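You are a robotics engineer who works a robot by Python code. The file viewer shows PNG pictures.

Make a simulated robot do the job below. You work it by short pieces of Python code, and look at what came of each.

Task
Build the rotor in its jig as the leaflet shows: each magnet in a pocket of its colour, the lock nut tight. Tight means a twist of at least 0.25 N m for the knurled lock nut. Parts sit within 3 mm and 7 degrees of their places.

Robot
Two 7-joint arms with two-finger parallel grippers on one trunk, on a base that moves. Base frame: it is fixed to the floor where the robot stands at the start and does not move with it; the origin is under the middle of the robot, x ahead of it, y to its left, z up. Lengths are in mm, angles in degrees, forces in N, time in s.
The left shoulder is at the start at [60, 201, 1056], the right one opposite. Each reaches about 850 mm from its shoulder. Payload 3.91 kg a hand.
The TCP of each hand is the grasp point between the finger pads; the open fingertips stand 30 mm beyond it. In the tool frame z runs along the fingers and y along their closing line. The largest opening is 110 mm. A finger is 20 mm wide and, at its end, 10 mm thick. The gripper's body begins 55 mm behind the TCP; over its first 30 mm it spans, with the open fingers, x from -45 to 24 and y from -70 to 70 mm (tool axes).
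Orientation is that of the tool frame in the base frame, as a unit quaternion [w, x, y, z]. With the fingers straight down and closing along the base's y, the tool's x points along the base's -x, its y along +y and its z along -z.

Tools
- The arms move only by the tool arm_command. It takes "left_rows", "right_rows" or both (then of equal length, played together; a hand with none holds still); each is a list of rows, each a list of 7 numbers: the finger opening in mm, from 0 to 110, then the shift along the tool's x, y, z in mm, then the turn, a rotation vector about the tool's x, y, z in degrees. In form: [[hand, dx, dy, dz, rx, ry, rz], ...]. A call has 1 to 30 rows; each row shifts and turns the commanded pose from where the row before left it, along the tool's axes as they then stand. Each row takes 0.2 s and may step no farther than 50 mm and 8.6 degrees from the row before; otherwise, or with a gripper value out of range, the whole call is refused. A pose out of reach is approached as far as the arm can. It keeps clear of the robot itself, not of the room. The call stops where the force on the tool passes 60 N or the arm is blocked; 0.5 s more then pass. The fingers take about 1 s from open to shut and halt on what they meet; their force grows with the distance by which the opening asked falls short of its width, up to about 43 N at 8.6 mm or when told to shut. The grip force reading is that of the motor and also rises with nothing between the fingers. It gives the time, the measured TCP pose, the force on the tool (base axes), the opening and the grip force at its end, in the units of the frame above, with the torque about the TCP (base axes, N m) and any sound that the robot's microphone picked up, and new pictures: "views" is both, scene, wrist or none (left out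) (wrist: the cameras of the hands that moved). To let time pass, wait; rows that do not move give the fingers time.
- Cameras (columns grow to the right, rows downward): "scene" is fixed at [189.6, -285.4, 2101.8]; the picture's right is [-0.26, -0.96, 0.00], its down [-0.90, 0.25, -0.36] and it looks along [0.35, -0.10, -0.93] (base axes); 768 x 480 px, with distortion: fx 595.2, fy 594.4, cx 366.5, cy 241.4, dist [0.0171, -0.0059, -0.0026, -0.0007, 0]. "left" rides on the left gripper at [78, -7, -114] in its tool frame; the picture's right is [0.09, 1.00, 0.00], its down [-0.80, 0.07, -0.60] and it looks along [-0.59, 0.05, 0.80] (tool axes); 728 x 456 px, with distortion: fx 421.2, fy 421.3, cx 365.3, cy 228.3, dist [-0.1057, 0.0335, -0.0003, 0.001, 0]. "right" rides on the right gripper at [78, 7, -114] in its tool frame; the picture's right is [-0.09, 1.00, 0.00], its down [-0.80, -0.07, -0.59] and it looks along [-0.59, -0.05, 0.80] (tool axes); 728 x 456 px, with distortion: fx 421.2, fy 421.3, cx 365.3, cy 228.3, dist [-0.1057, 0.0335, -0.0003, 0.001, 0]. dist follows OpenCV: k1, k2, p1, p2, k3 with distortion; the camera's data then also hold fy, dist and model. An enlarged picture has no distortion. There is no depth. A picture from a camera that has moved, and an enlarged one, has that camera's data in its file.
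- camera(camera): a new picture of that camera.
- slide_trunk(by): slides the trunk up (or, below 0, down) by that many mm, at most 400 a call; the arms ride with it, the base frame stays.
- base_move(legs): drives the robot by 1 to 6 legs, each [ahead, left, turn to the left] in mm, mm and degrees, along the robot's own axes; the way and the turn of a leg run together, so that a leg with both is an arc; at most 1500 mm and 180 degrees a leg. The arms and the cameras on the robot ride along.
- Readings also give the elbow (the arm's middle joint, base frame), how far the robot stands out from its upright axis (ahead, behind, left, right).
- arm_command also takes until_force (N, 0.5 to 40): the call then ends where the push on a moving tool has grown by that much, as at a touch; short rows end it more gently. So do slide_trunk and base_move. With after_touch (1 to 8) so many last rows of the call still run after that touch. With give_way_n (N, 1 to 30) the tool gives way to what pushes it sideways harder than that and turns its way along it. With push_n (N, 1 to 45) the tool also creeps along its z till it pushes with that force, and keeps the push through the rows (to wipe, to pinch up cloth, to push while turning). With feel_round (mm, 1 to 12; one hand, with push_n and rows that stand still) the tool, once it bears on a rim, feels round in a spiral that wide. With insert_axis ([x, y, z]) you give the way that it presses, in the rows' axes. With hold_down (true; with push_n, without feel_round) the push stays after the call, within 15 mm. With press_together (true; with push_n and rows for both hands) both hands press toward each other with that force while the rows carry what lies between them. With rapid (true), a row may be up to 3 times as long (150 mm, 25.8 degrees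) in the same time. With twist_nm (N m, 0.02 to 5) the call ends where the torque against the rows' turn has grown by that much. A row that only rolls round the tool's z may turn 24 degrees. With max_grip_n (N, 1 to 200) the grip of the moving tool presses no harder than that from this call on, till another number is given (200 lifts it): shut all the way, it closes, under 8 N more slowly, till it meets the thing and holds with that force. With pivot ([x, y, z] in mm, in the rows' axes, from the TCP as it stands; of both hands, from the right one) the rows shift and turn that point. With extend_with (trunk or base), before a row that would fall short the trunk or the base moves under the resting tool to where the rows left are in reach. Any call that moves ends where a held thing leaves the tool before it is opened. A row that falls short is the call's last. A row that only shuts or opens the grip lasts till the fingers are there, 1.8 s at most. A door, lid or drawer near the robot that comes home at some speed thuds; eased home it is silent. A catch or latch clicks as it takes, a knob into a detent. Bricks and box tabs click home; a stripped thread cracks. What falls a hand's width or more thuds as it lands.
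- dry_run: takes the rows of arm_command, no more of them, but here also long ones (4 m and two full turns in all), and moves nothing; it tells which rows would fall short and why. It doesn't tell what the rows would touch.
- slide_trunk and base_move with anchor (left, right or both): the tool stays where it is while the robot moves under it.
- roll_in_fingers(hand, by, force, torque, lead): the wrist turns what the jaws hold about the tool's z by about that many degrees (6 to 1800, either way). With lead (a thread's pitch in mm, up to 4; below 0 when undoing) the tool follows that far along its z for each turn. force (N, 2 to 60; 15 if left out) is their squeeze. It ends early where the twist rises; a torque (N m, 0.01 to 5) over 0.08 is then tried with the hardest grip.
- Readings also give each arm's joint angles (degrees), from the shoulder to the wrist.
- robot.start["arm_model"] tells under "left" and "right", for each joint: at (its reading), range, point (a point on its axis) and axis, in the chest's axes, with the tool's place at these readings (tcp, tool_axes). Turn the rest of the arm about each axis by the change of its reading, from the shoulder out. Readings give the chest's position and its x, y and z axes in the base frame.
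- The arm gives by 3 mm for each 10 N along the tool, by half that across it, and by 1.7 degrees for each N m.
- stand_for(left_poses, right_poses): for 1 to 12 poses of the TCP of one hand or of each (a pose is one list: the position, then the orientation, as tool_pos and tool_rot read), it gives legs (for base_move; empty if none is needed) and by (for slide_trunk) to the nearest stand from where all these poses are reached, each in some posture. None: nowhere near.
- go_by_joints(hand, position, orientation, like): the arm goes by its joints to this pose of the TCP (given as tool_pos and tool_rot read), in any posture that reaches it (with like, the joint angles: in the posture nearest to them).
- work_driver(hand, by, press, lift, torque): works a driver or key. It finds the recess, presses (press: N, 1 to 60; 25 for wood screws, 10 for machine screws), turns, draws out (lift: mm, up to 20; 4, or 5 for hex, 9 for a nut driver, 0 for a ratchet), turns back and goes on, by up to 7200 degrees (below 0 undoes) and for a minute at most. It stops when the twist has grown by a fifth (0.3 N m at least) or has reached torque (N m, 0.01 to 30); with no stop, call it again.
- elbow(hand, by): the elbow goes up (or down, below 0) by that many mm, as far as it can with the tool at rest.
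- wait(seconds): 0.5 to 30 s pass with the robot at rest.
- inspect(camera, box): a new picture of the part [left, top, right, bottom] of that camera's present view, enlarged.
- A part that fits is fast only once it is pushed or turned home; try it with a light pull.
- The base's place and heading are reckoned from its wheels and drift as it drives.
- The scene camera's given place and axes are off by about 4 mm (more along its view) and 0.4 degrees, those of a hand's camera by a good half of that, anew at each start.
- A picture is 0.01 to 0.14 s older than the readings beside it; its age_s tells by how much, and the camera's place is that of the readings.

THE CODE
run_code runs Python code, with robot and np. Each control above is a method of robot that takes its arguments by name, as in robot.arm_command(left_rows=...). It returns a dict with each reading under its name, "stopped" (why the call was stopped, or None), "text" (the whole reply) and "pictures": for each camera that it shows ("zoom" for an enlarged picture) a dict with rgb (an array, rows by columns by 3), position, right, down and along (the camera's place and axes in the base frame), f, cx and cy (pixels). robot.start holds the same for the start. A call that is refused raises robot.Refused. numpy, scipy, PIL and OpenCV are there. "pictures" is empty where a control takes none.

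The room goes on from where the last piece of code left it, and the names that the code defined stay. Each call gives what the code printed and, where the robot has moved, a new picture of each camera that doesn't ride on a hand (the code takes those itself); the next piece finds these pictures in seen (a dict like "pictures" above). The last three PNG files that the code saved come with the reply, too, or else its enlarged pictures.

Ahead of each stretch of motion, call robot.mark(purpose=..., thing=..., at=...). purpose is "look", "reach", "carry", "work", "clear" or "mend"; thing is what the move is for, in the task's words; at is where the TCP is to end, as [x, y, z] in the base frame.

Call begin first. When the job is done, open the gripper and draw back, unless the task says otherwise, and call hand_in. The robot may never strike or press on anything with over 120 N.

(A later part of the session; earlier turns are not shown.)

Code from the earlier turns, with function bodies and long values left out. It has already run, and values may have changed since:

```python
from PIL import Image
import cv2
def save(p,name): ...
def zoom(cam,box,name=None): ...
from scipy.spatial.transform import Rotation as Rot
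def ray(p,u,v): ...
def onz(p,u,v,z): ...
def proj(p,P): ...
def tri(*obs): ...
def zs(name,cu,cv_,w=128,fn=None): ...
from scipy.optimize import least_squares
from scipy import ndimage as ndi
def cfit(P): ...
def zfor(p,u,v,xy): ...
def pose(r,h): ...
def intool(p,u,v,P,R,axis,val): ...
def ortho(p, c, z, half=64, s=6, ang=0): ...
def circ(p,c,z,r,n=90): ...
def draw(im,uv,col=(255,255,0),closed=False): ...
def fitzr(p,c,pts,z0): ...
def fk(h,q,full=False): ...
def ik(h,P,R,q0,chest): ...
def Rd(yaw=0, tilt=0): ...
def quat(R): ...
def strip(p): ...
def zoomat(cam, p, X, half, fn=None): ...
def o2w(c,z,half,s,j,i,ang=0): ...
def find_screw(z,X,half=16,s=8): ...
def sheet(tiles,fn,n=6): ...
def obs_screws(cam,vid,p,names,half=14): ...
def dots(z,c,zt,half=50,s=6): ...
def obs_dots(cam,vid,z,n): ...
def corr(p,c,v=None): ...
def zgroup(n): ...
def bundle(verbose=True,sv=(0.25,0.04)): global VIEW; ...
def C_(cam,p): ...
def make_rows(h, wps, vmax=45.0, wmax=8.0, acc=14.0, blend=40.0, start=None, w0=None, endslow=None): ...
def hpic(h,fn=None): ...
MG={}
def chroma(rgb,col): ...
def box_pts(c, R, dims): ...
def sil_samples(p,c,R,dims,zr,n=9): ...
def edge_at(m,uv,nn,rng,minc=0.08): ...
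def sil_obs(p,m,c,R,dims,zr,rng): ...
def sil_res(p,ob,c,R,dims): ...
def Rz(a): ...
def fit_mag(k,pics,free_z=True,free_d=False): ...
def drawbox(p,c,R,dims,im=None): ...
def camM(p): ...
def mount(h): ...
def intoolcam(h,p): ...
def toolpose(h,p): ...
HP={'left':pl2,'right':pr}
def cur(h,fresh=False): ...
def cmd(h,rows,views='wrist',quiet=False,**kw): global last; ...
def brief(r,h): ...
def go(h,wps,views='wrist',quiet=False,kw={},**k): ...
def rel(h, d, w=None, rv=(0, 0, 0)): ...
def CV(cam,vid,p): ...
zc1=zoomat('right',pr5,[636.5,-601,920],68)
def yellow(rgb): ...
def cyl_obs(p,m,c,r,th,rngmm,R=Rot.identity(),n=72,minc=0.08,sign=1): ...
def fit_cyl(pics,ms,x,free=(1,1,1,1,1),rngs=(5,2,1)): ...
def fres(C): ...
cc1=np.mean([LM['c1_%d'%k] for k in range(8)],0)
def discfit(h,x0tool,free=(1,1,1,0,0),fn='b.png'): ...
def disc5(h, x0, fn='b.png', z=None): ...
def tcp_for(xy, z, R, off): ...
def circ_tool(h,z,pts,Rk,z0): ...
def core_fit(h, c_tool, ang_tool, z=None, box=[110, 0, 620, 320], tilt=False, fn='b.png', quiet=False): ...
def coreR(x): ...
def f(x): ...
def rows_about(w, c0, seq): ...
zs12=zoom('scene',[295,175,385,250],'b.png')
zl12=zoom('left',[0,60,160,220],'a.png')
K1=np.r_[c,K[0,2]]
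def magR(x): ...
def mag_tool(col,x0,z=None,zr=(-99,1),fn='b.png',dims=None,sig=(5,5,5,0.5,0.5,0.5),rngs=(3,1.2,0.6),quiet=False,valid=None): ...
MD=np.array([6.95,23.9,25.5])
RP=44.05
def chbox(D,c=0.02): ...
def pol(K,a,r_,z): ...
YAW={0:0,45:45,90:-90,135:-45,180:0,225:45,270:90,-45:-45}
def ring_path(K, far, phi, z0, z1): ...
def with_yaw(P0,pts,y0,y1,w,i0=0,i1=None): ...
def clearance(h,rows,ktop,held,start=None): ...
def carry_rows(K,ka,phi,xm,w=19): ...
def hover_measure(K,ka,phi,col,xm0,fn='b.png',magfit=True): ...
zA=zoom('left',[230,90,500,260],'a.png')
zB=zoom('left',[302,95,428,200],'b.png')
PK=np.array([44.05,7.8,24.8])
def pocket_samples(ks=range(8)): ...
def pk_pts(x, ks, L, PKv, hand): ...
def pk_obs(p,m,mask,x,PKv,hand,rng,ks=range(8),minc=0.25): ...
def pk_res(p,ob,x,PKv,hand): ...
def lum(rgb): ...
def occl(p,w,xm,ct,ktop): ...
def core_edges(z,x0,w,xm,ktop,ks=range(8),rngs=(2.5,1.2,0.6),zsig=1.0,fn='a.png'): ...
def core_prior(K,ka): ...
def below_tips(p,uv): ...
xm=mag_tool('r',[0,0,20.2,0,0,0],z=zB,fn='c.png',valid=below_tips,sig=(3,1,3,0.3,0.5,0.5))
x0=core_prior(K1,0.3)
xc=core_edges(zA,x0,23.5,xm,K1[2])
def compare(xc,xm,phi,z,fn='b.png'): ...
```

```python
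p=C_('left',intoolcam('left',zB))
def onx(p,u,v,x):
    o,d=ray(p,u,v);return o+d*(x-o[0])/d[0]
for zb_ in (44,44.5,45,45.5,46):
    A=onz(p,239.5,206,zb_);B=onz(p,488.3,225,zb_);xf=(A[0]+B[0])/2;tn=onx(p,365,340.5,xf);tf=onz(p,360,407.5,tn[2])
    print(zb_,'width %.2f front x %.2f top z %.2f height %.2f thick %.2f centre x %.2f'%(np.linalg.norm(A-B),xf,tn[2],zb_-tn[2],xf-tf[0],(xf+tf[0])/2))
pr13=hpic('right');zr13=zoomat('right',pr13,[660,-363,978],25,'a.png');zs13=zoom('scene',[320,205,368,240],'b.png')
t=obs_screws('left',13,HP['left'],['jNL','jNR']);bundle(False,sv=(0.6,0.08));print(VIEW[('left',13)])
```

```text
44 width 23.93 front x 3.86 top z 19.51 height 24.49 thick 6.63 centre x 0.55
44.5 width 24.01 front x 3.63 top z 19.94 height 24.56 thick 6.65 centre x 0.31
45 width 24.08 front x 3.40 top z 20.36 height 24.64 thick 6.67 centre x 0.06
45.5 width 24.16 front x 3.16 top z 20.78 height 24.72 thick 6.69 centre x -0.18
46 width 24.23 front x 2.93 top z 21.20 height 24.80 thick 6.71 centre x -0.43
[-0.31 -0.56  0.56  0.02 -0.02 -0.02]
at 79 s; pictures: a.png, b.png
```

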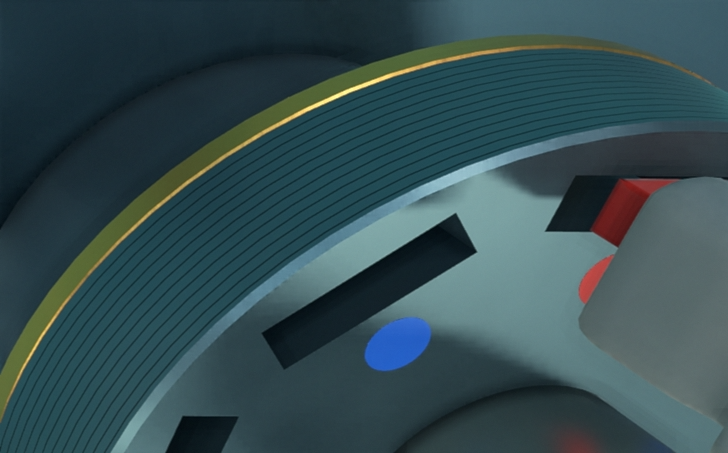

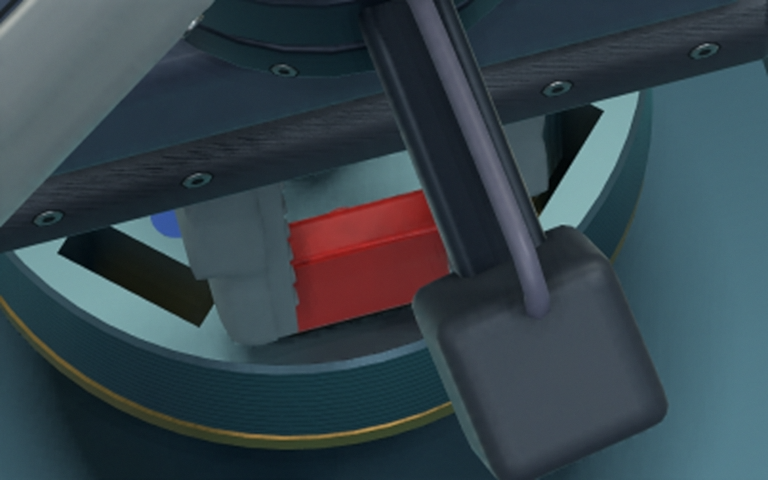

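```python
p=CV('right',12,zr13)
A=onz(p,576,176,K1[2]);B=onz(p,545.5,231,K1[2]);print(A,B)
def ony(p,u,v,y):
    o,d=ray(p,u,v);return o+d*(y-o[1])/d[1]
a=ony(p,621,180,A[1]+0.43);b=ony(p,591,231,B[1]+0.43);print(a,b,(a+b)/2-(A+B)/2)
```

```text
[ 658.8  -375.37  965.91] [ 666.43 -375.33  965.91]
[ 656.67 -374.94  971.98] [ 663.66 -374.9   971.83] [-2.45  0.43  5.99]
at 79 s; pictures: none, as the robot has not moved
```

```python
MD=np.array([6.85,24.05,24.6])
rows=[[19,-2.5,0,2,0,0,0],[19,0,0,2.5,0,0,0],[19,0,0,2.5,0,0,0],[19,0,0,3,0,0,0],[19,0,0,5,0,0,0],[19,0,0,4.8,0,0,0]]
r=cmd('left',rows,until_force=5)
zB=zoom('left',[302,95,428,200],'b.png');zr13=zoomat('right',hpic('right'),[660,-363,978],25,'a.png')
```

```text
t=80.8 left P=[ 660.72 -363.72  996.18] (read [-0.42  0.02  1.52]) yaw=0.15 z=[-0.03  0.19] F=[1.0, 2.4, 0.8] T=[0.12, 0.01, 0.01] w=23.0 g=21.5 stop=None
at 81 s; pictures: scene, b.png, a.png
```

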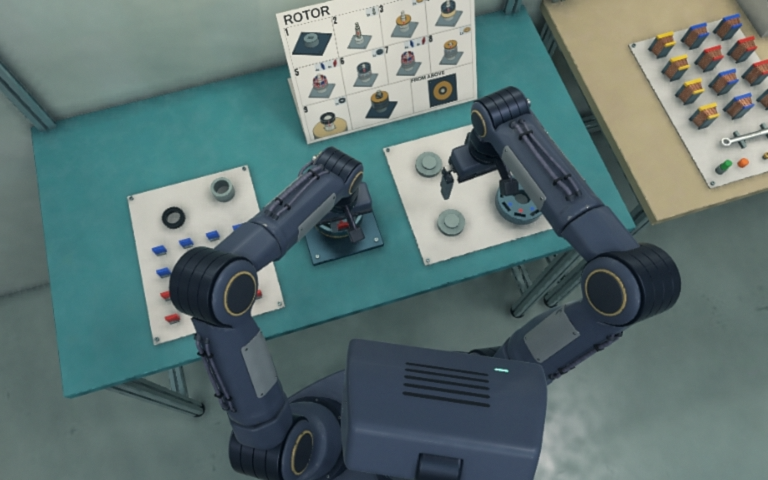

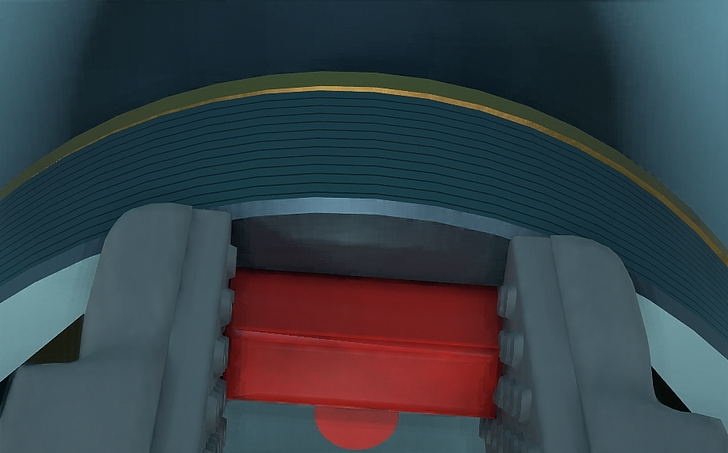

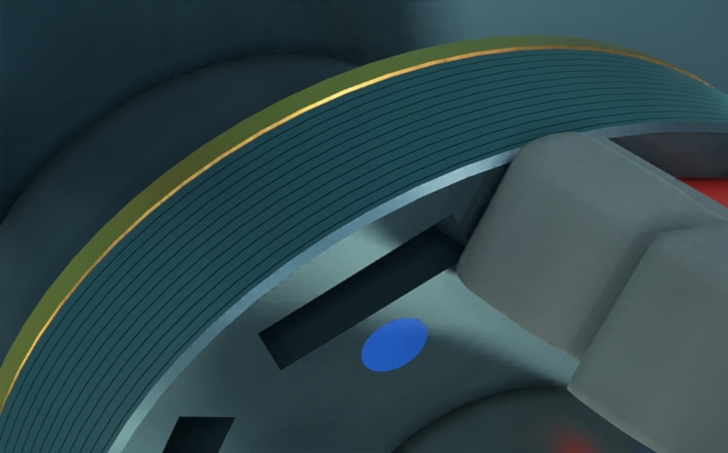

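```python
robot.mark(purpose='clear',thing='red magnet',at=[660,-363,997])
r=cmd('left',[[34,0,0,0,0,0,0],[34,0,0,0,0,0,0]])
zB=zoom('left',[302,95,428,200],'b.png');zr13=zoomat('right',hpic('right'),[660,-363,978],25,'a.png')
```

```text
t=81.8 left P=[ 661.19 -366.42  996.43] (read [-0.79 -0.18 -0.23]) yaw=0.09 z=[ 0.25 -0.12] F=[-0.8, -0.6, 2.5] T=[0.05, 0.01, -0.01] w=34.1 g=0.0 stop=None
at 82 s; pictures: scene, b.png, a.png
```

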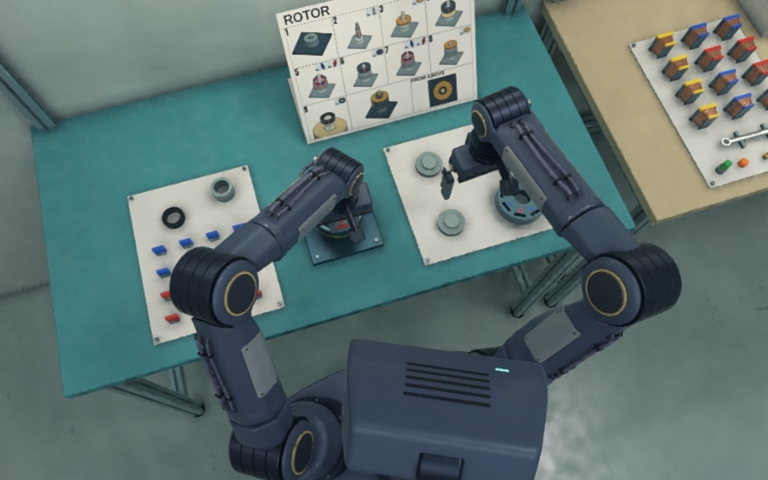

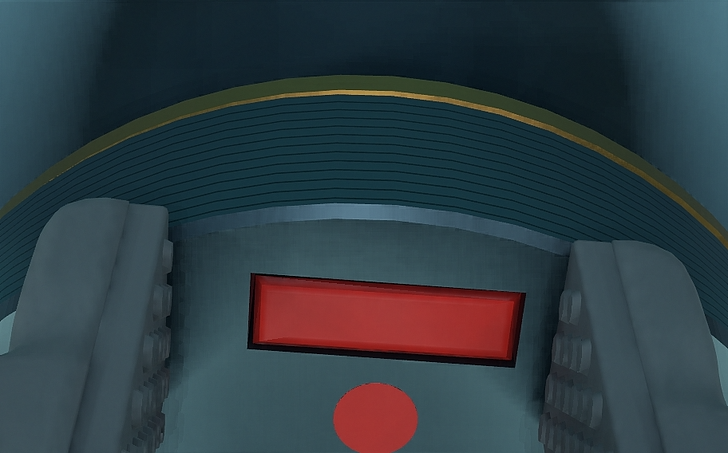

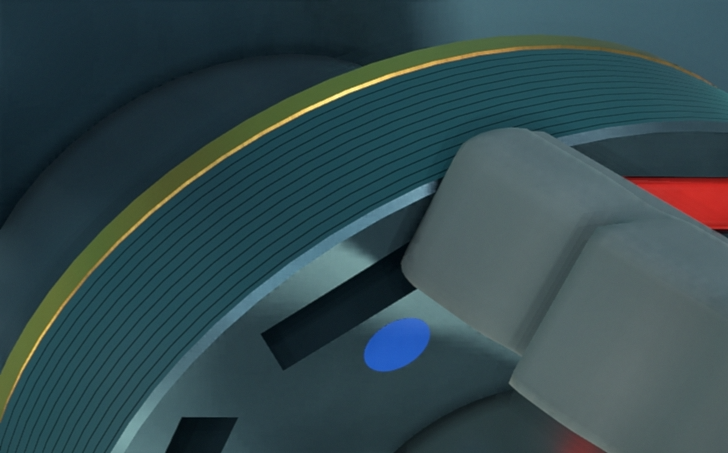

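```python
def fetch(k,K,phi_from,show=True):
    col='b' if k<8 else 'r';G=MG[k]+[0,0,21.3];P,R=cur('left');M=R.as_matrix();y0=np.degrees(np.arctan2(-M[0,1],M[1,1]))
    robot.mark(purpose='reach',thing=('blue' if col=='b' else 'red')+' magnet',at=[float(round(a)) for a in G])
    pts=[(P+[0,0,18],25)]+[(q,) for q in ring_path(K,G,phi_from,P[2]+20,0)[::-1]]+[(G+[0,0,42],),(G,13)]
    rows=make_rows('left',with_yaw(P,pts,y0,1.35,34,0,len(pts)-2),blend=22)
    cl=clearance('left',rows[1:],K[2],False,start=(P+R.apply(rows[0][1:4]),R*Rot.from_rotvec(np.radians(rows[0][4:]))));assert cl[0]>6 and cl[1]>3,cl
    r=cmd('left',rows);assert not r['stopped']
    xm=mag_tool(col,[0,0,21.3,0,0,0],zr=(-15,1),fn='c.png' if show else None,sig=(5,5,1.5,0.3,0.3,0.5))
    assert abs(xm[0])<3.5 and abs(xm[1])<4 and abs(xm[2]-21)<4,xm
    r=cmd('left',[[29,0,float(xm[1]+0.1),float(np.clip(xm[2]-21,-2,2)),0,0,0],[19,0,0,0,0,0,0]]);assert not r['stopped'] and 22<r['left_width']<24.5
    xg=mag_tool(col,[xm[0],0,21,0,0,0],zr=(-15,1),fn=None,sig=(5,1,0.05,0.1,0.1,0.3),valid=below_tips)
    return col,xg
def carry_rows(K,ka,phi,xm,w=19):
    P,R=cur('left');y1=YAW[phi]+ka;R1=Rd(y1);zh=K[2]+5+MD[2]+xm[2]
    T=tcp_for(pol(K,phi+ka,RP,0),zh,R1,[xm[0],0,0])
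    pts=[(P+[0,0,38],30)]+[(q,) for q in ring_path(K,P,phi,zh+26,0)]+[(T+[0,0,28],30),(T+[0,0,14],12),(T,8)]
    return make_rows('left',with_yaw(P,pts,1.35,y1,w,0,len(pts)-3),blend=30),T
def carry(K,ka,phi,col,xm):
    rows,T=carry_rows(K,ka,phi,xm);cl=clearance('left',rows,K[2],True);assert cl[0]>6 and cl[1]>1.5,cl
    robot.mark(purpose='carry',thing=('blue' if col=='b' else 'red')+' magnet',at=[float(round(a)) for a in T-[0,0,18]])
    r=cmd('left',rows);assert not r['stopped']
def measure(K,ka,phi,col,xm0,ks=range(8),magfit=True):
    global zA,zB
    x0=core_prior(K,ka);pp=C_('left',intoolcam('left',HP['left']));a=np.radians(np.arange(0,360,15));uv=proj(pp,x0[:3]+52*np.c_[np.cos(a),np.sin(a),0*a])
    zA=zoom('left',[float(max(uv[:,0].min(),0)),float(max(uv[:,1].min(),0)),float(min(uv[:,0].max(),728)),float(min(uv[:,1].max(),275))])
    zB=zoom('left',[302,95,428,200])
    xm=mag_tool(col,xm0,z=zB,fn=None,valid=below_tips,sig=(3,1,0.3,0.2,0.2,0.3)) if magfit else xm0
    xc=core_edges(zA,x0,23.5,xm,K[2],ks)
    off,dy=compare(xc,xm,phi,zB);return xc,xm,off,dy
col,xg=fetch(7,K1,180)
carry(K1,0.3,135,col,xg)
xc,xm,off,dy=measure(K1,0.3,135,col,xg,ks=[0,1,2,3,5,6,7])
```

```text
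t=84.7 left P=[ 692.5  -148.95  931.95] (read [ 0.7   0.35 -0.35]) yaw=1.09 z=[-0.03 -0.12] F=[0.2, 0.9, -0.9] T=[0.02, 0.0, 0.01] w=34.1 g=0.1 stop=None
magnet in tool [-0.63 -0.01 21.26 -0.02 -0.    0.07] n 17 res 0.01
t=86.4 left P=[ 691.02 -148.69  932.45] (read [ 1.68 -0.31 -0.75]) yaw=1.11 z=[-0.32 -0.15] F=[0.6, 0.1, -0.4] T=[-0.01, 0.0, -0.05] w=23.4 g=17.7 stop=None
magnet in tool [-1.07 -0.   21.   -0.01 -0.    0.41] n 16 res 0.014
t=89.4 left P=[ 673.15 -332.37 1015.35] (read [-1.15 -0.73  0.35]) yaw=-44.44 z=[-0.1   0.05] F=[-0.8, -0.2, 0.1] T=[0.03, 0.01, 0.02] w=23.4 g=17.4 stop=None
magnet in tool [-1.05 -0.12 20.97  0.    0.37  0.34] n 35 res 0.012
core in tool [-44.05  -0.03  49.5  135.16  -0.04  -0.1 ] prior diff [-0.42  0.16  0.14 -0.1 ] sd [0.13 0.06 0.28 0.12] n 35 res 0.006
pocket [-0.    0.1  49.58] magnet bottom [-0.89 -0.12 45.57] offset [0.89 0.21 4.02] dyaw -0.18
at 89 s; pictures: scene, c.png, a.png, b.png
```

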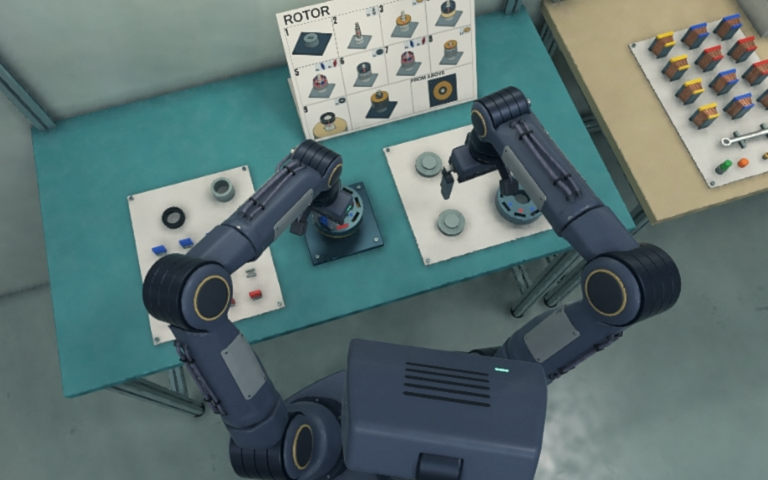

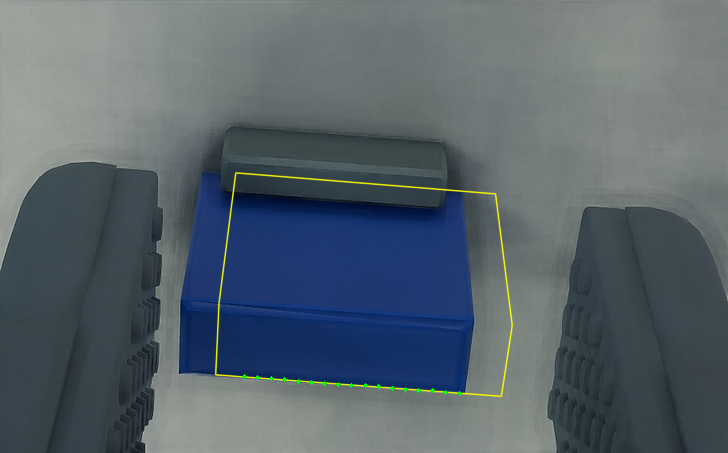

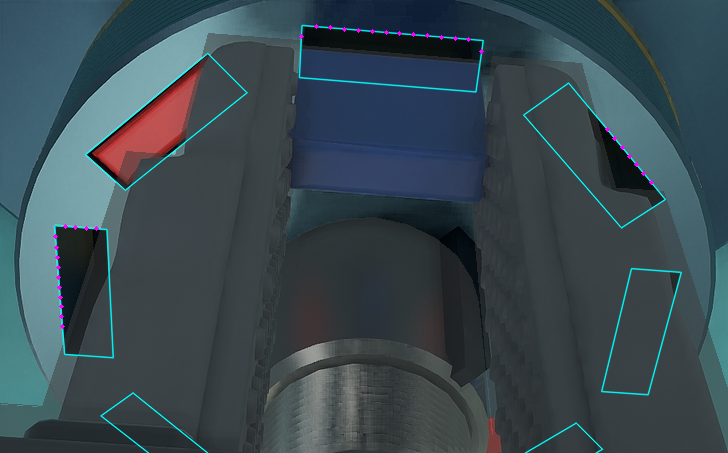

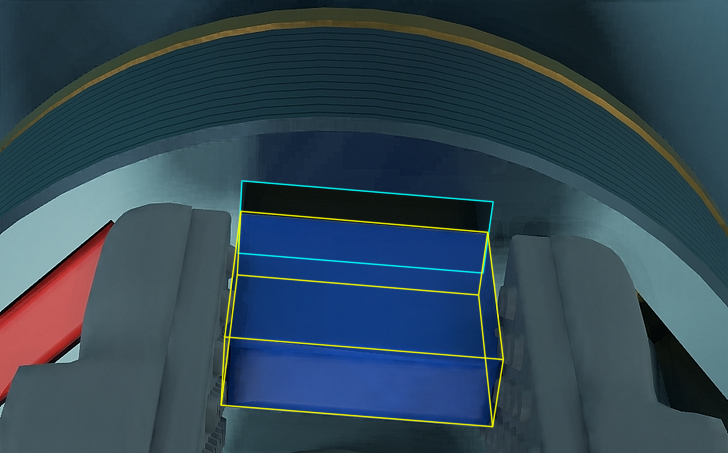

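```python
print(mag_tool(col,xm,z=zB,fn=None,valid=below_tips,sig=(3,1,3,0.2,0.05,0.3)))
def insert(xc,xm,off,dy,gap=2.2,release=True):
    h=off[2];tot=xm[2]+MD[2]+h-30-gap;a=min(max(h-2.5,0.8),3)
    rest=tot-a-5
    rows=[[19,float(off[0]),float(off[1]),float(a),0,0,float(dy)],[19,0,0,2.5,0,0,0],[19,0,0,2.5,0,0,0]]+[[19,0,0,float(rest/3),0,0,0]]*3
    r=cmd('left',rows,until_force=6,views='wrist')
    if r['stopped'] or not release:return r
    robot.mark(purpose='clear',thing='magnet',at=[float(round(a)) for a in cur('left')[0]])
    return cmd('left',[[34,0,0,0,0,0,0]])
r=insert(xc,xm,off,dy)
zC=zoom('left',[280,100,450,230],'b.png')
```

```text
magnet in tool [-1.04 -0.12 20.95  0.    0.37  0.32] n 35 res 0.014
[-1.04 -0.12 20.95  0.    0.37  0.32]
t=90.9 left P=[ 672.37 -331.24  998.69] (read [-0.07 -1.06 -0.39]) yaw=-44.41 z=[-0.05 -0.06] F=[-0.4, 1.5, -0.6] T=[0.01, -0.01, 0.01] w=23.4 g=18.4 stop=None
t=91.7 left P=[ 672.81 -333.07  998.54] (read [-0.61  0.37  0.16]) yaw=-44.39 z=[ 0.31 -0.13] F=[0.1, 0.3, -0.1] T=[0.0, 0.03, 0.03] w=34.0 g=0.1 stop=None
at 92 s; pictures: scene, b.png
```

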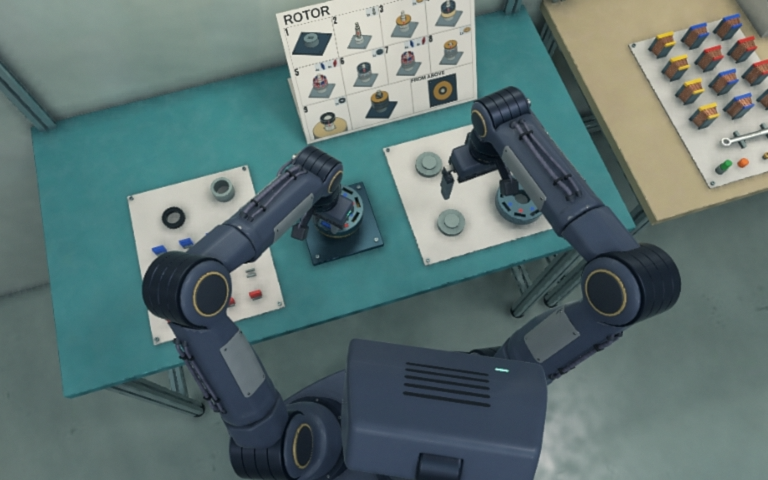

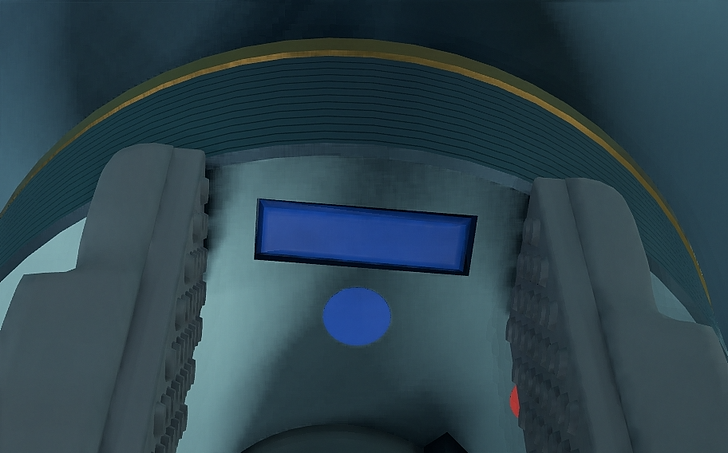

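```python
def mag_pre(col,fn):
    z=zoom('left',[290,100,440,210]);p=C_('left',intoolcam('left',z));m=chroma(z['rgb'],col);lab,n=ndi.label(ndi.binary_opening(m>0.47,iterations=2))
    c=proj(p,[0,0,26])[0];best=min(range(1,n+1),key=lambda i:np.linalg.norm(np.array(ndi.center_of_mass(lab==i))[::-1]-c)+(1e4 if (lab==i).sum()<8000 else 0))
    i,j=ndi.center_of_mass(lab==best);X=onz(p,j,i,26.5)
    return mag_tool(col,[X[0]-1.5,X[1],21.3,0,0,0],z=z,zr=(-15,1),fn=fn,sig=(5,5,1.5,0.3,0.3,0.5),rngs=(3,3,1.2,0.6))
def fetch(k,K,phi_from,show=True):
    col='b' if k<8 else 'r';G=MG[k]+[0,-1,21.3];P,R=cur('left');M=R.as_matrix();y0=np.degrees(np.arctan2(-M[0,1],M[1,1]))
    robot.mark(purpose='reach',thing=('blue' if col=='b' else 'red')+' magnet',at=[float(round(a)) for a in G])
    pts=[(P+[0,0,18],25)]+[(q,) for q in ring_path(K,G,phi_from,P[2]+20,0)[::-1]]+[(G+[0,0,42],),(G,13)]
    rows=make_rows('left',with_yaw(P,pts,y0,1.35,34,0,len(pts)-2),blend=22)
    cl=clearance('left',rows[1:],K[2],False,start=(P+R.apply(rows[0][1:4]),R*Rot.from_rotvec(np.radians(rows[0][4:]))));assert cl[0]>6 and cl[1]>3,cl
    r=cmd('left',rows);assert not r['stopped']
    return grip(col,show)
def grip(col,show=True):
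    xm=mag_pre(col,'c.png' if show else None)
    assert abs(xm[0])<3.5 and abs(xm[1])<4.5 and abs(xm[2]-21)<4,xm
    r=cmd('left',[[29,0,float(xm[1]+0.1),float(np.clip(xm[2]-21,-2,2)),0,0,0],[19,0,0,0,0,0,0]]);assert not r['stopped'] and 22<r['left_width']<24.5
    xg=mag_tool(col,[xm[0],0,21,0,0,0],zr=(-15,1),fn=None,sig=(5,1,0.05,0.1,0.1,0.3),valid=below_tips)
    return col,xg
def measure(K,ka,phi,col,xm0,ks=range(8),magfit=True):
    global zA,zB
    x0=core_prior(K,ka);pp=C_('left',intoolcam('left',HP['left']));a=np.radians(np.arange(0,360,15));uv=proj(pp,x0[:3]+52*np.c_[np.cos(a),np.sin(a),0*a])
    zA=zoom('left',[float(max(uv[:,0].min(),0)),float(max(uv[:,1].min(),0)),float(min(uv[:,0].max(),728)),float(min(uv[:,1].max(),275))])
    zB=zoom('left',[302,95,428,200])
    xm=mag_tool(col,xm0,z=zB,fn=None,valid=below_tips,sig=(3,1,1.0,0.2,0.1,0.3)) if magfit else xm0
    xc=core_edges(zA,x0,23.5,xm,K[2],ks)
    off,dy=compare(xc,xm,phi,zB);return xc,xm,off,dy
col,xg=fetch(15,K1,135)
carry(K1,0.3,90,col,xg)
xc,xm,off,dy=measure(K1,0.3,90,col,xg)
```

```text
t=94.5 left P=[ 588.74 -153.32  932.79] (read [-1.84  0.22 -0.59]) yaw=1.20 z=[-0.25  0.17] F=[0.0, -0.5, 0.1] T=[-0.03, -0.03, 0.02] w=34.0 g=0.0 stop=None
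magnet in tool [-2.07 -1.69 22.28  0.11 -0.   -0.01] n 36 res 0.013
t=95.7 left P=[ 587.52 -153.8   930.63] (read [-2.12 -0.7   1.97]) yaw=1.26 z=[-0.31  0.29] F=[0.4, -0.2, -0.2] T=[0.0, 0.02, -0.02] w=23.4 g=17.7 stop=None
magnet in tool [-1.99 -0.   21.   -0.   -0.    0.06] n 16 res 0.009
t=99.9 left P=[ 702.02 -319.04 1016.81] (read [-0.12  0.84  1.39]) yaw=-89.31 z=[0.19 0.09] F=[-0.2, -0.5, -0.3] T=[-0.01, -0.01, 0.0] w=23.4 g=17.4 stop=None
magnet in tool [-1.06 -0.1  19.24  0.03  0.02 -0.11] n 35 res 0.061
core in tool [-44.38   1.13  51.1   90.31   0.18  -0.08] prior diff [-0.3  -0.23  0.26 -0.08] sd [0.12 0.05 0.27 0.1 ] n 48 res 0.011
pocket [-0.33  1.37 51.16] magnet bottom [-1.05 -0.11 43.84] offset [0.73 1.48 7.31] dyaw 0.42
at 100 s; pictures: scene, c.png, a.png, b.png
```

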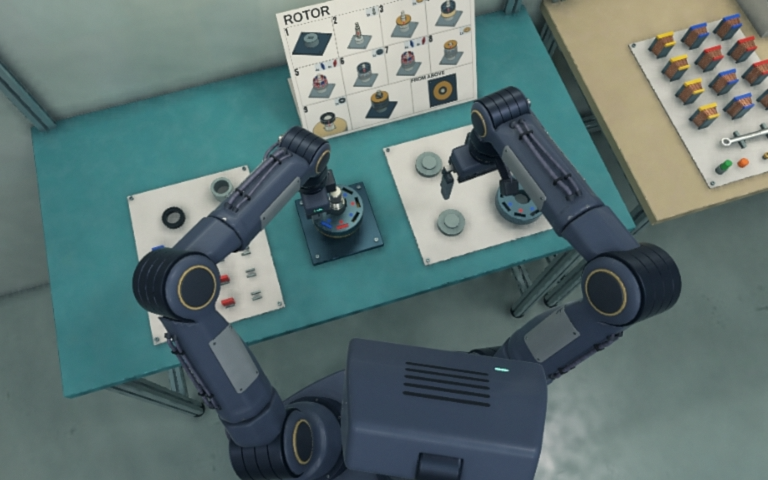

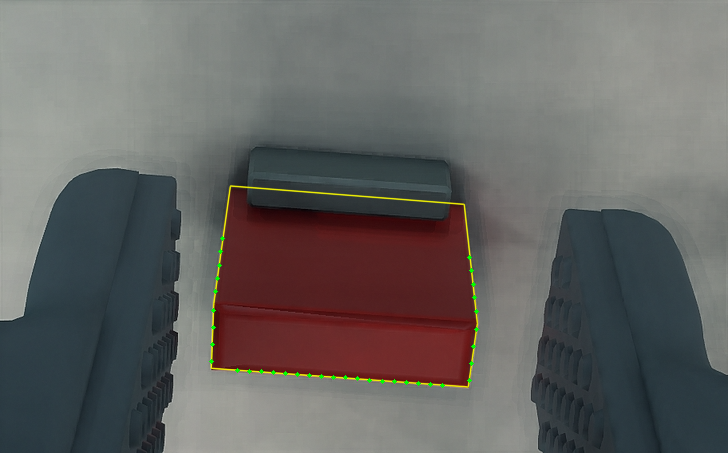

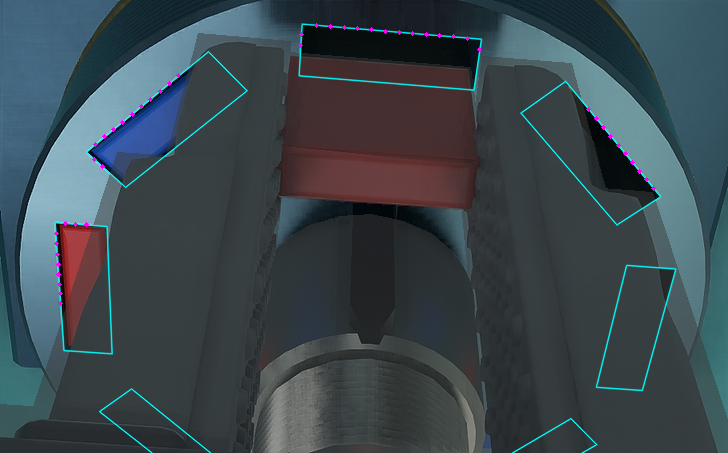

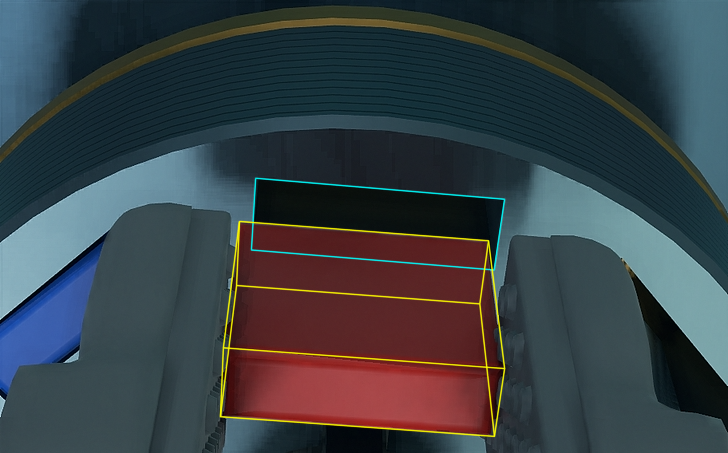

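```python
chroma_ratio=chroma
def chroma_lin(rgb,col):
    o=rgb.astype(np.float32);return ((o[...,0]-(o[...,1]+o[...,2])/2) if col=='r' else (o[...,2]-(o[...,0]+o[...,1])/2))/255.
chroma=chroma_lin
def mag_pre(col,fn):
    z=zoom('left',[290,100,440,210]);p=C_('left',intoolcam('left',z));m=chroma_ratio(z['rgb'],col);lab,n=ndi.label(ndi.binary_opening(m>0.47,iterations=2))
    c=proj(p,[0,0,26])[0];best=min(range(1,n+1),key=lambda i:np.linalg.norm(np.array(ndi.center_of_mass(lab==i))[::-1]-c)+(1e4 if (lab==i).sum()<8000 else 0))
    i,j=ndi.center_of_mass(lab==best);X=onz(p,j,i,26.5)
    return mag_tool(col,[X[0]-1.5,X[1],21.3,0,0,0],z=z,zr=(-15,1),fn=fn,sig=(5,5,1.5,0.3,0.3,0.5),rngs=(3,3,1.2,0.6))
for s in (3,0.3):xm=mag_tool(col,xg,z=zB,fn='c.png',valid=below_tips,sig=(3,1,s,0.2,0.1,0.3))
off,dy=compare(xc,xm,90,zB)
```

```text
magnet in tool [-1.56 -0.13 20.13  0.03  0.   -0.11] n 35 res 0.01
magnet in tool [-1.66 -0.12 20.29  0.03  0.03 -0.11] n 35 res 0.009
pocket [-0.33  1.37 51.16] magnet bottom [-1.64 -0.13 44.89] offset [1.32 1.5  6.27] dyaw 0.43
at 100 s; pictures: c.png, b.png
```

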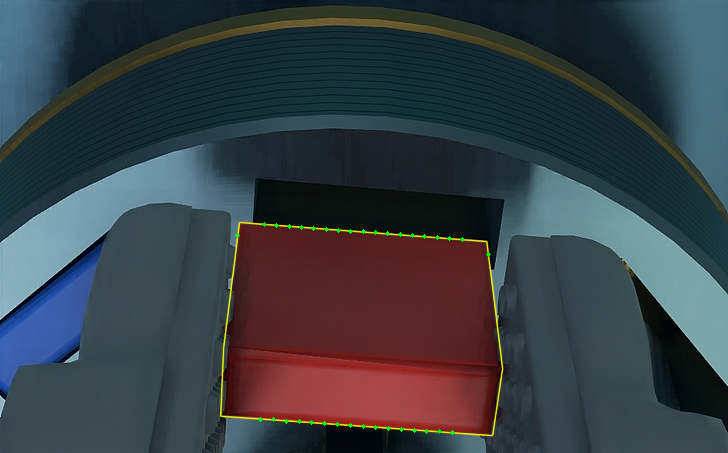

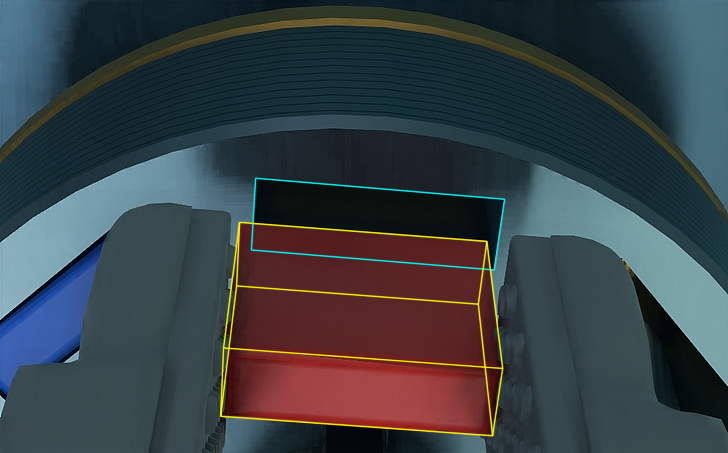

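```python
r=insert(xc,xm,off+[0.12,0,-0.2],dy)
zC=zoom('left',[280,100,450,230],'b.png')
```

```text
t=101.5 left P=[ 704.5  -316.15 1010.14] (read [-0.4   0.15  0.76]) yaw=-89.87 z=[-0.04 -0.03] F=[-1.5, -2.1, -1.0] T=[-0.1, 0.06, 0.02] w=23.4 g=16.8 stop=stopped in row 5 (left hand): the force on the tool changed by as much as was asked; the commanded pose now lies on the row's line, as far along as the tool got
   > stopped in row 5 (left hand): the force on the tool changed by as much as was asked; the commanded pose now lies on the row's line, as far along as the tool got
at 101 s; pictures: scene, b.png
```

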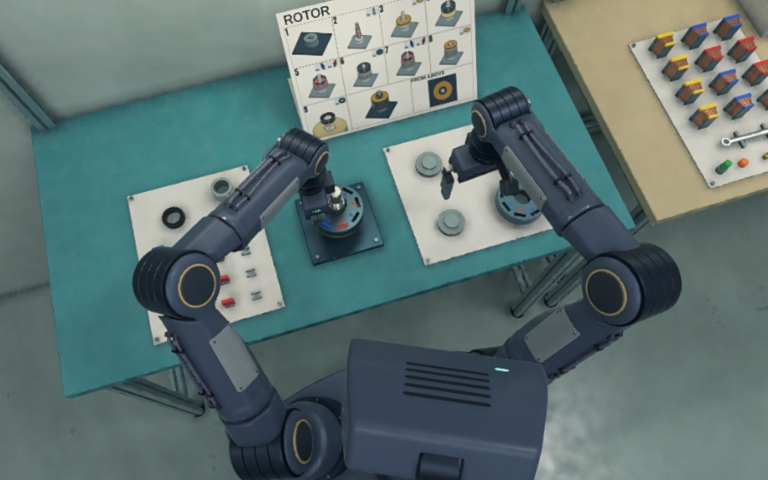

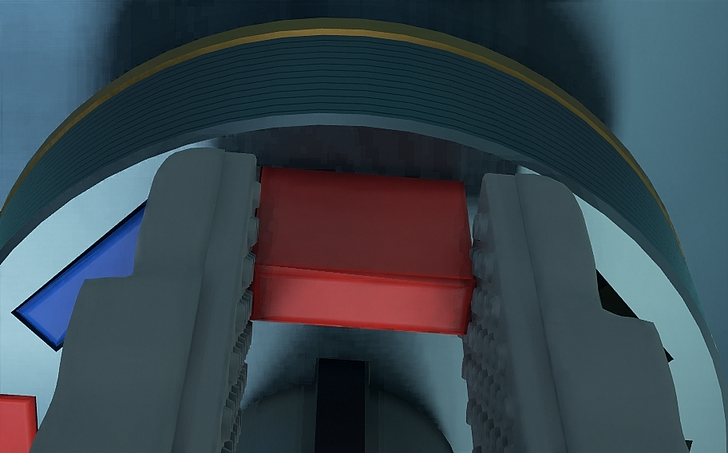

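```python
xc,xm2,off,dy=measure(K1,0.3,90,col,xm,magfit=False)
xm2=mag_tool(col,xm,z=zB,fn='c.png',valid=below_tips,sig=(3,1,0.3,0.2,2,0.3))
```

```text
core in tool [-46.18  -0.43  43.97  89.8   -0.03   0.04] prior diff [ 0.65  0.07 -0.29 -0.03] sd [0.3  0.12 0.51 0.14] n 30 res 0.008
pocket [-2.13 -0.59 43.94] magnet bottom [-1.64 -0.13 44.89] offset [-0.49 -0.46 -0.95] dyaw -0.09
magnet in tool [-1.63 -0.12 20.29  0.03 -1.1  -0.14] n 33 res 0.006
at 101 s; pictures: a.png, b.png, c.png
```

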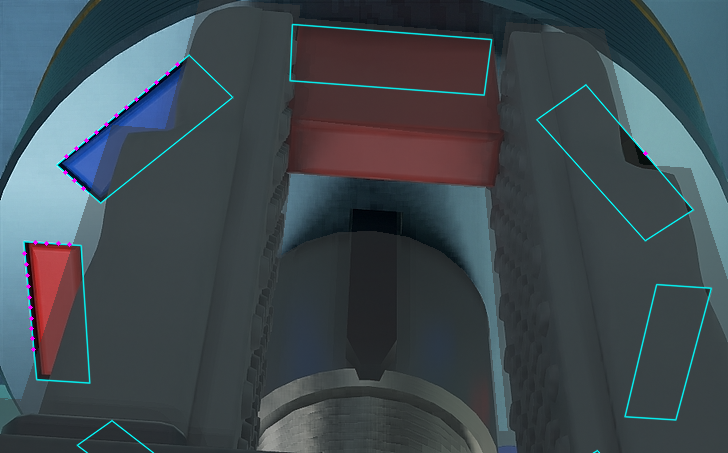

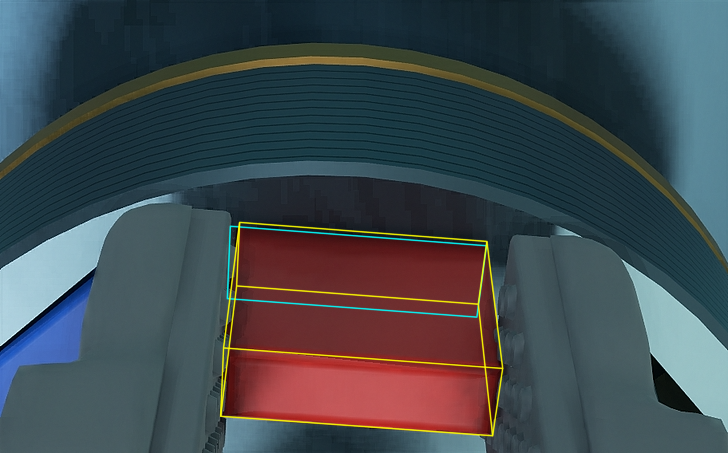

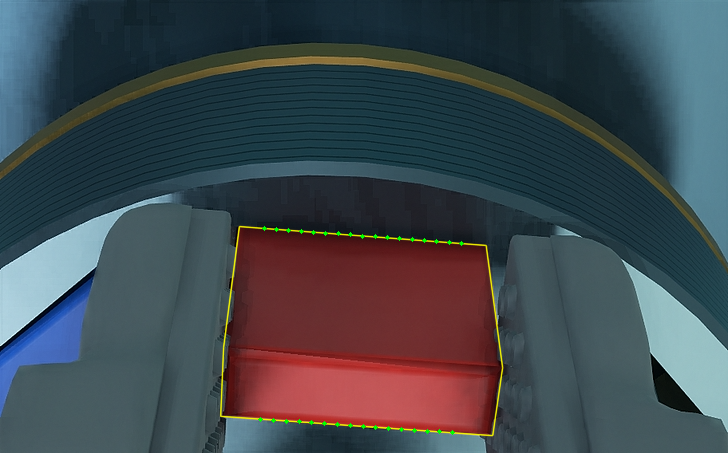

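```python
r=cmd('left',[[19,-0.9,-0.7,1,0,0,0],[19,0,0,3,0,0,0],[19,0,0,4,0,0,0],[19,0,0,3.8,0,0,0]],until_force=7)
if not r['stopped']:
    robot.mark(purpose='clear',thing='red magnet',at=[704,-319,998]);r=cmd('left',[[34,0,0,0,0,0,0]])
zC=zoom('left',[280,100,450,230],'b.png')
```

```text
t=102.6 left P=[ 704.66 -317.01  997.68] (read [-1.46 -1.09  1.02]) yaw=-89.73 z=[-0.05  0.23] F=[0.3, -0.4, 0.1] T=[-0.01, 0.04, -0.03] w=23.4 g=17.7 stop=None
t=103.4 left P=[ 705.27 -316.77  998.49] (read [-2.27 -1.53  0.61]) yaw=-89.76 z=[0.42 0.05] F=[0.2, 0.4, 0.1] T=[-0.02, 0.01, -0.01] w=34.4 g=0.0 stop=None
at 103 s; pictures: scene, b.png
```

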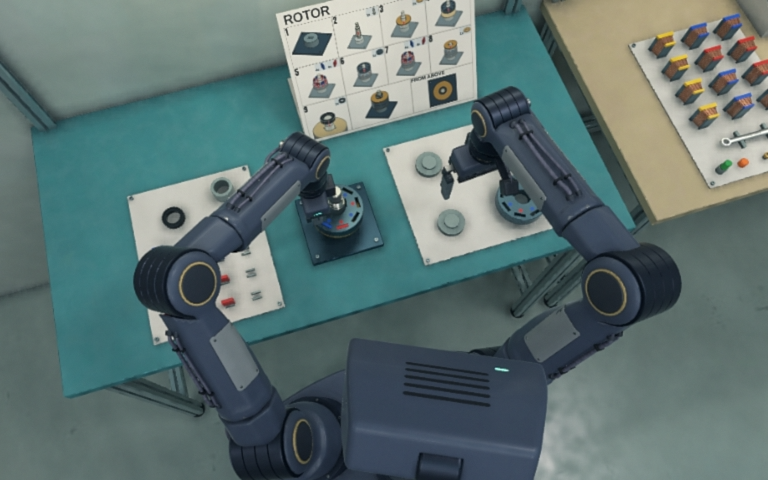

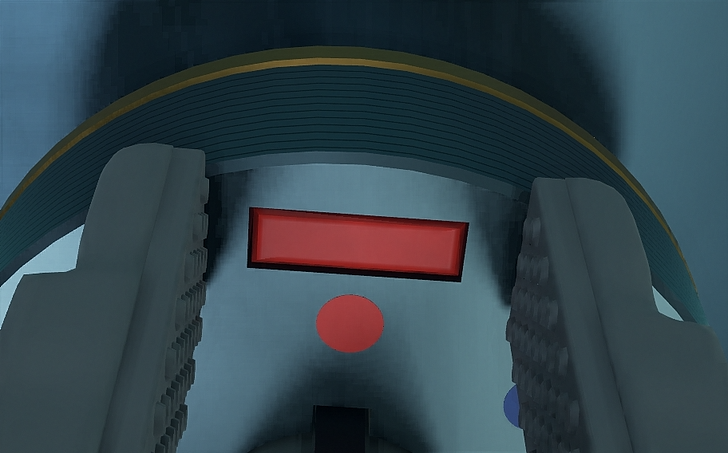

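```python
def after(K,ka,phi,xm,fn='b.png'):
    x0=core_prior(K,ka);pp=C_('left',intoolcam('left',HP['left']));a=np.radians(np.arange(0,360,15));uv=proj(pp,x0[:3]+52*np.c_[np.cos(a),np.sin(a),0*a])
    z=zoom('left',[float(max(uv[:,0].min(),0)),float(max(uv[:,1].min(),0)),float(min(uv[:,0].max(),728)),float(min(uv[:,1].max(),275))],fn)
    xc=core_edges(z,x0,34,None,K[2],fn=None);pc=pk_pts(xc,np.array([(phi//45)%8]),np.zeros((1,2)),PK,-1)[0];print('after release: pocket - magnet place',pc[:2]-xm[:2],'tip gap',pc[2]-30)
after(K1,0.3,90,xm,None)
col,xg=fetch(3,K1,90)
carry(K1,0.3,45,col,xg)
xc,xm,off,dy=measure(K1,0.3,45,col,xg,magfit=False)
```

```text
core in tool [-45.65  -0.54  32.46  89.89   0.42  -0.04] prior diff [ 0.61  1.08 -0.07 -0.06] sd [0.33 0.2  0.6  0.24] n 32 res 0.013
after release: pocket - magnet place [ 0.06 -0.51] tip gap 2.4943953435147037
t=107.4 left P=[ 745.03 -151.85  930.4 ] (read [-1.73 -0.35  0.5 ]) yaw=1.10 z=[-0.37 -0.02] F=[-0.1, 0.9, -0.4] T=[0.05, 0.0, 0.0] w=34.4 g=0.0 stop=None
magnet in tool [-0.46  1.89 20.29 -0.03  0.02  0.05] n 36 res 0.011
t=108.7 left P=[ 745.77 -150.56  932.26] (read [-1.17  1.76 -0.16]) yaw=1.28 z=[-0.48  0.05] F=[-0.8, 0.0, 2.1] T=[-0.01, 0.04, -0.02] w=23.3 g=17.2 stop=None
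magnet in tool [-0.36 -0.   21.   -0.    0.    0.  ] n 16 res 0.008
t=111.4 left P=[ 731.02 -331.3  1017.33] (read [-0.32  0.1   0.87]) yaw=45.26 z=[ 0.33 -0.24] F=[0.1, -0.2, 0.0] T=[-0.04, 0.0, 0.03] w=23.3 g=16.6 stop=None
core in tool [  41.4    -3.19   51.7  -135.15   -0.4     0.09] prior diff [-0.14 -0.36  0.3  -0.11] sd [0.05 0.04 0.1  0.06] n 114 res 0.017
pocket [-2.65 -3.07 51.77] magnet bottom [-0.36  0.   45.6 ] offset [-2.29 -3.07  6.17] dyaw -0.15
at 111 s; pictures: scene, c.png, a.png, b.png
```

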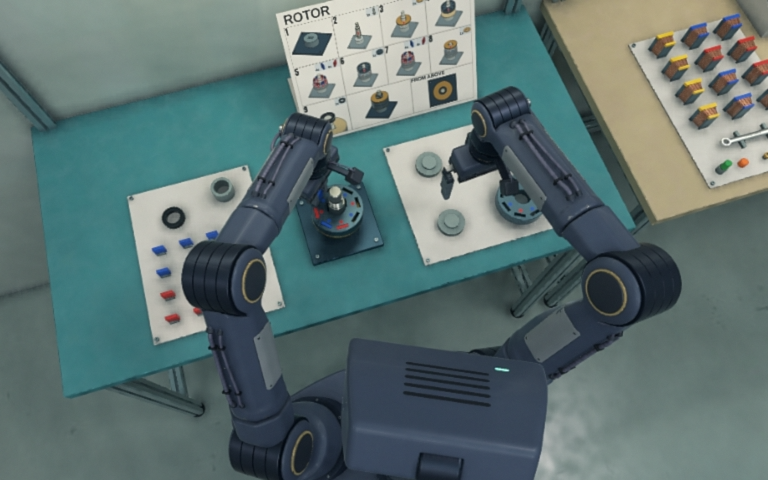

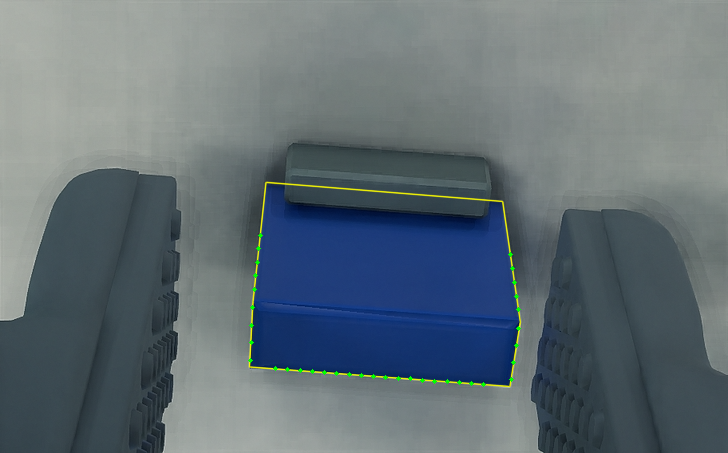

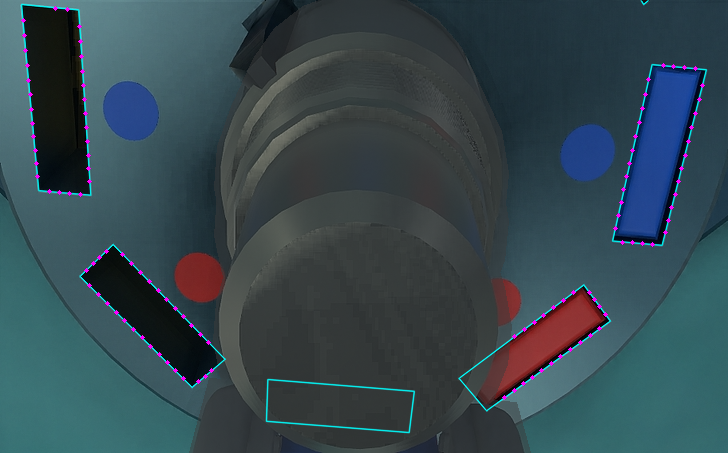

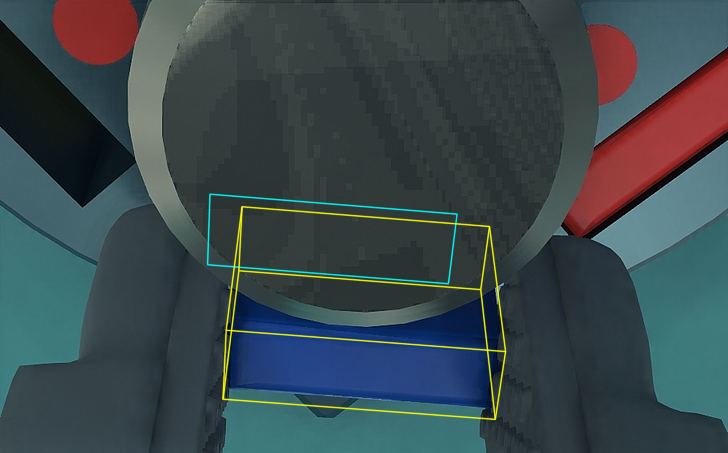

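```python
pr14=hpic('right');zr14=zoomat('right',pr14,[735,-332,980],25,'a.png');zs14=zoom('scene',[300,180,348,215],'b.png')
xm=mag_tool(col,xg,z=zB,fn='c.png',zr=(-1,1),valid=lambda p,uv:abs(onz(p,*uv,21)[1])<9,sig=(3,0.1,0.05,0.1,0.1,0.3))
```

```text
magnet in tool [ 0.8  -0.   21.   -0.    0.    0.07] n 16 res 0.007
at 111 s; pictures: a.png, b.png, c.png
```

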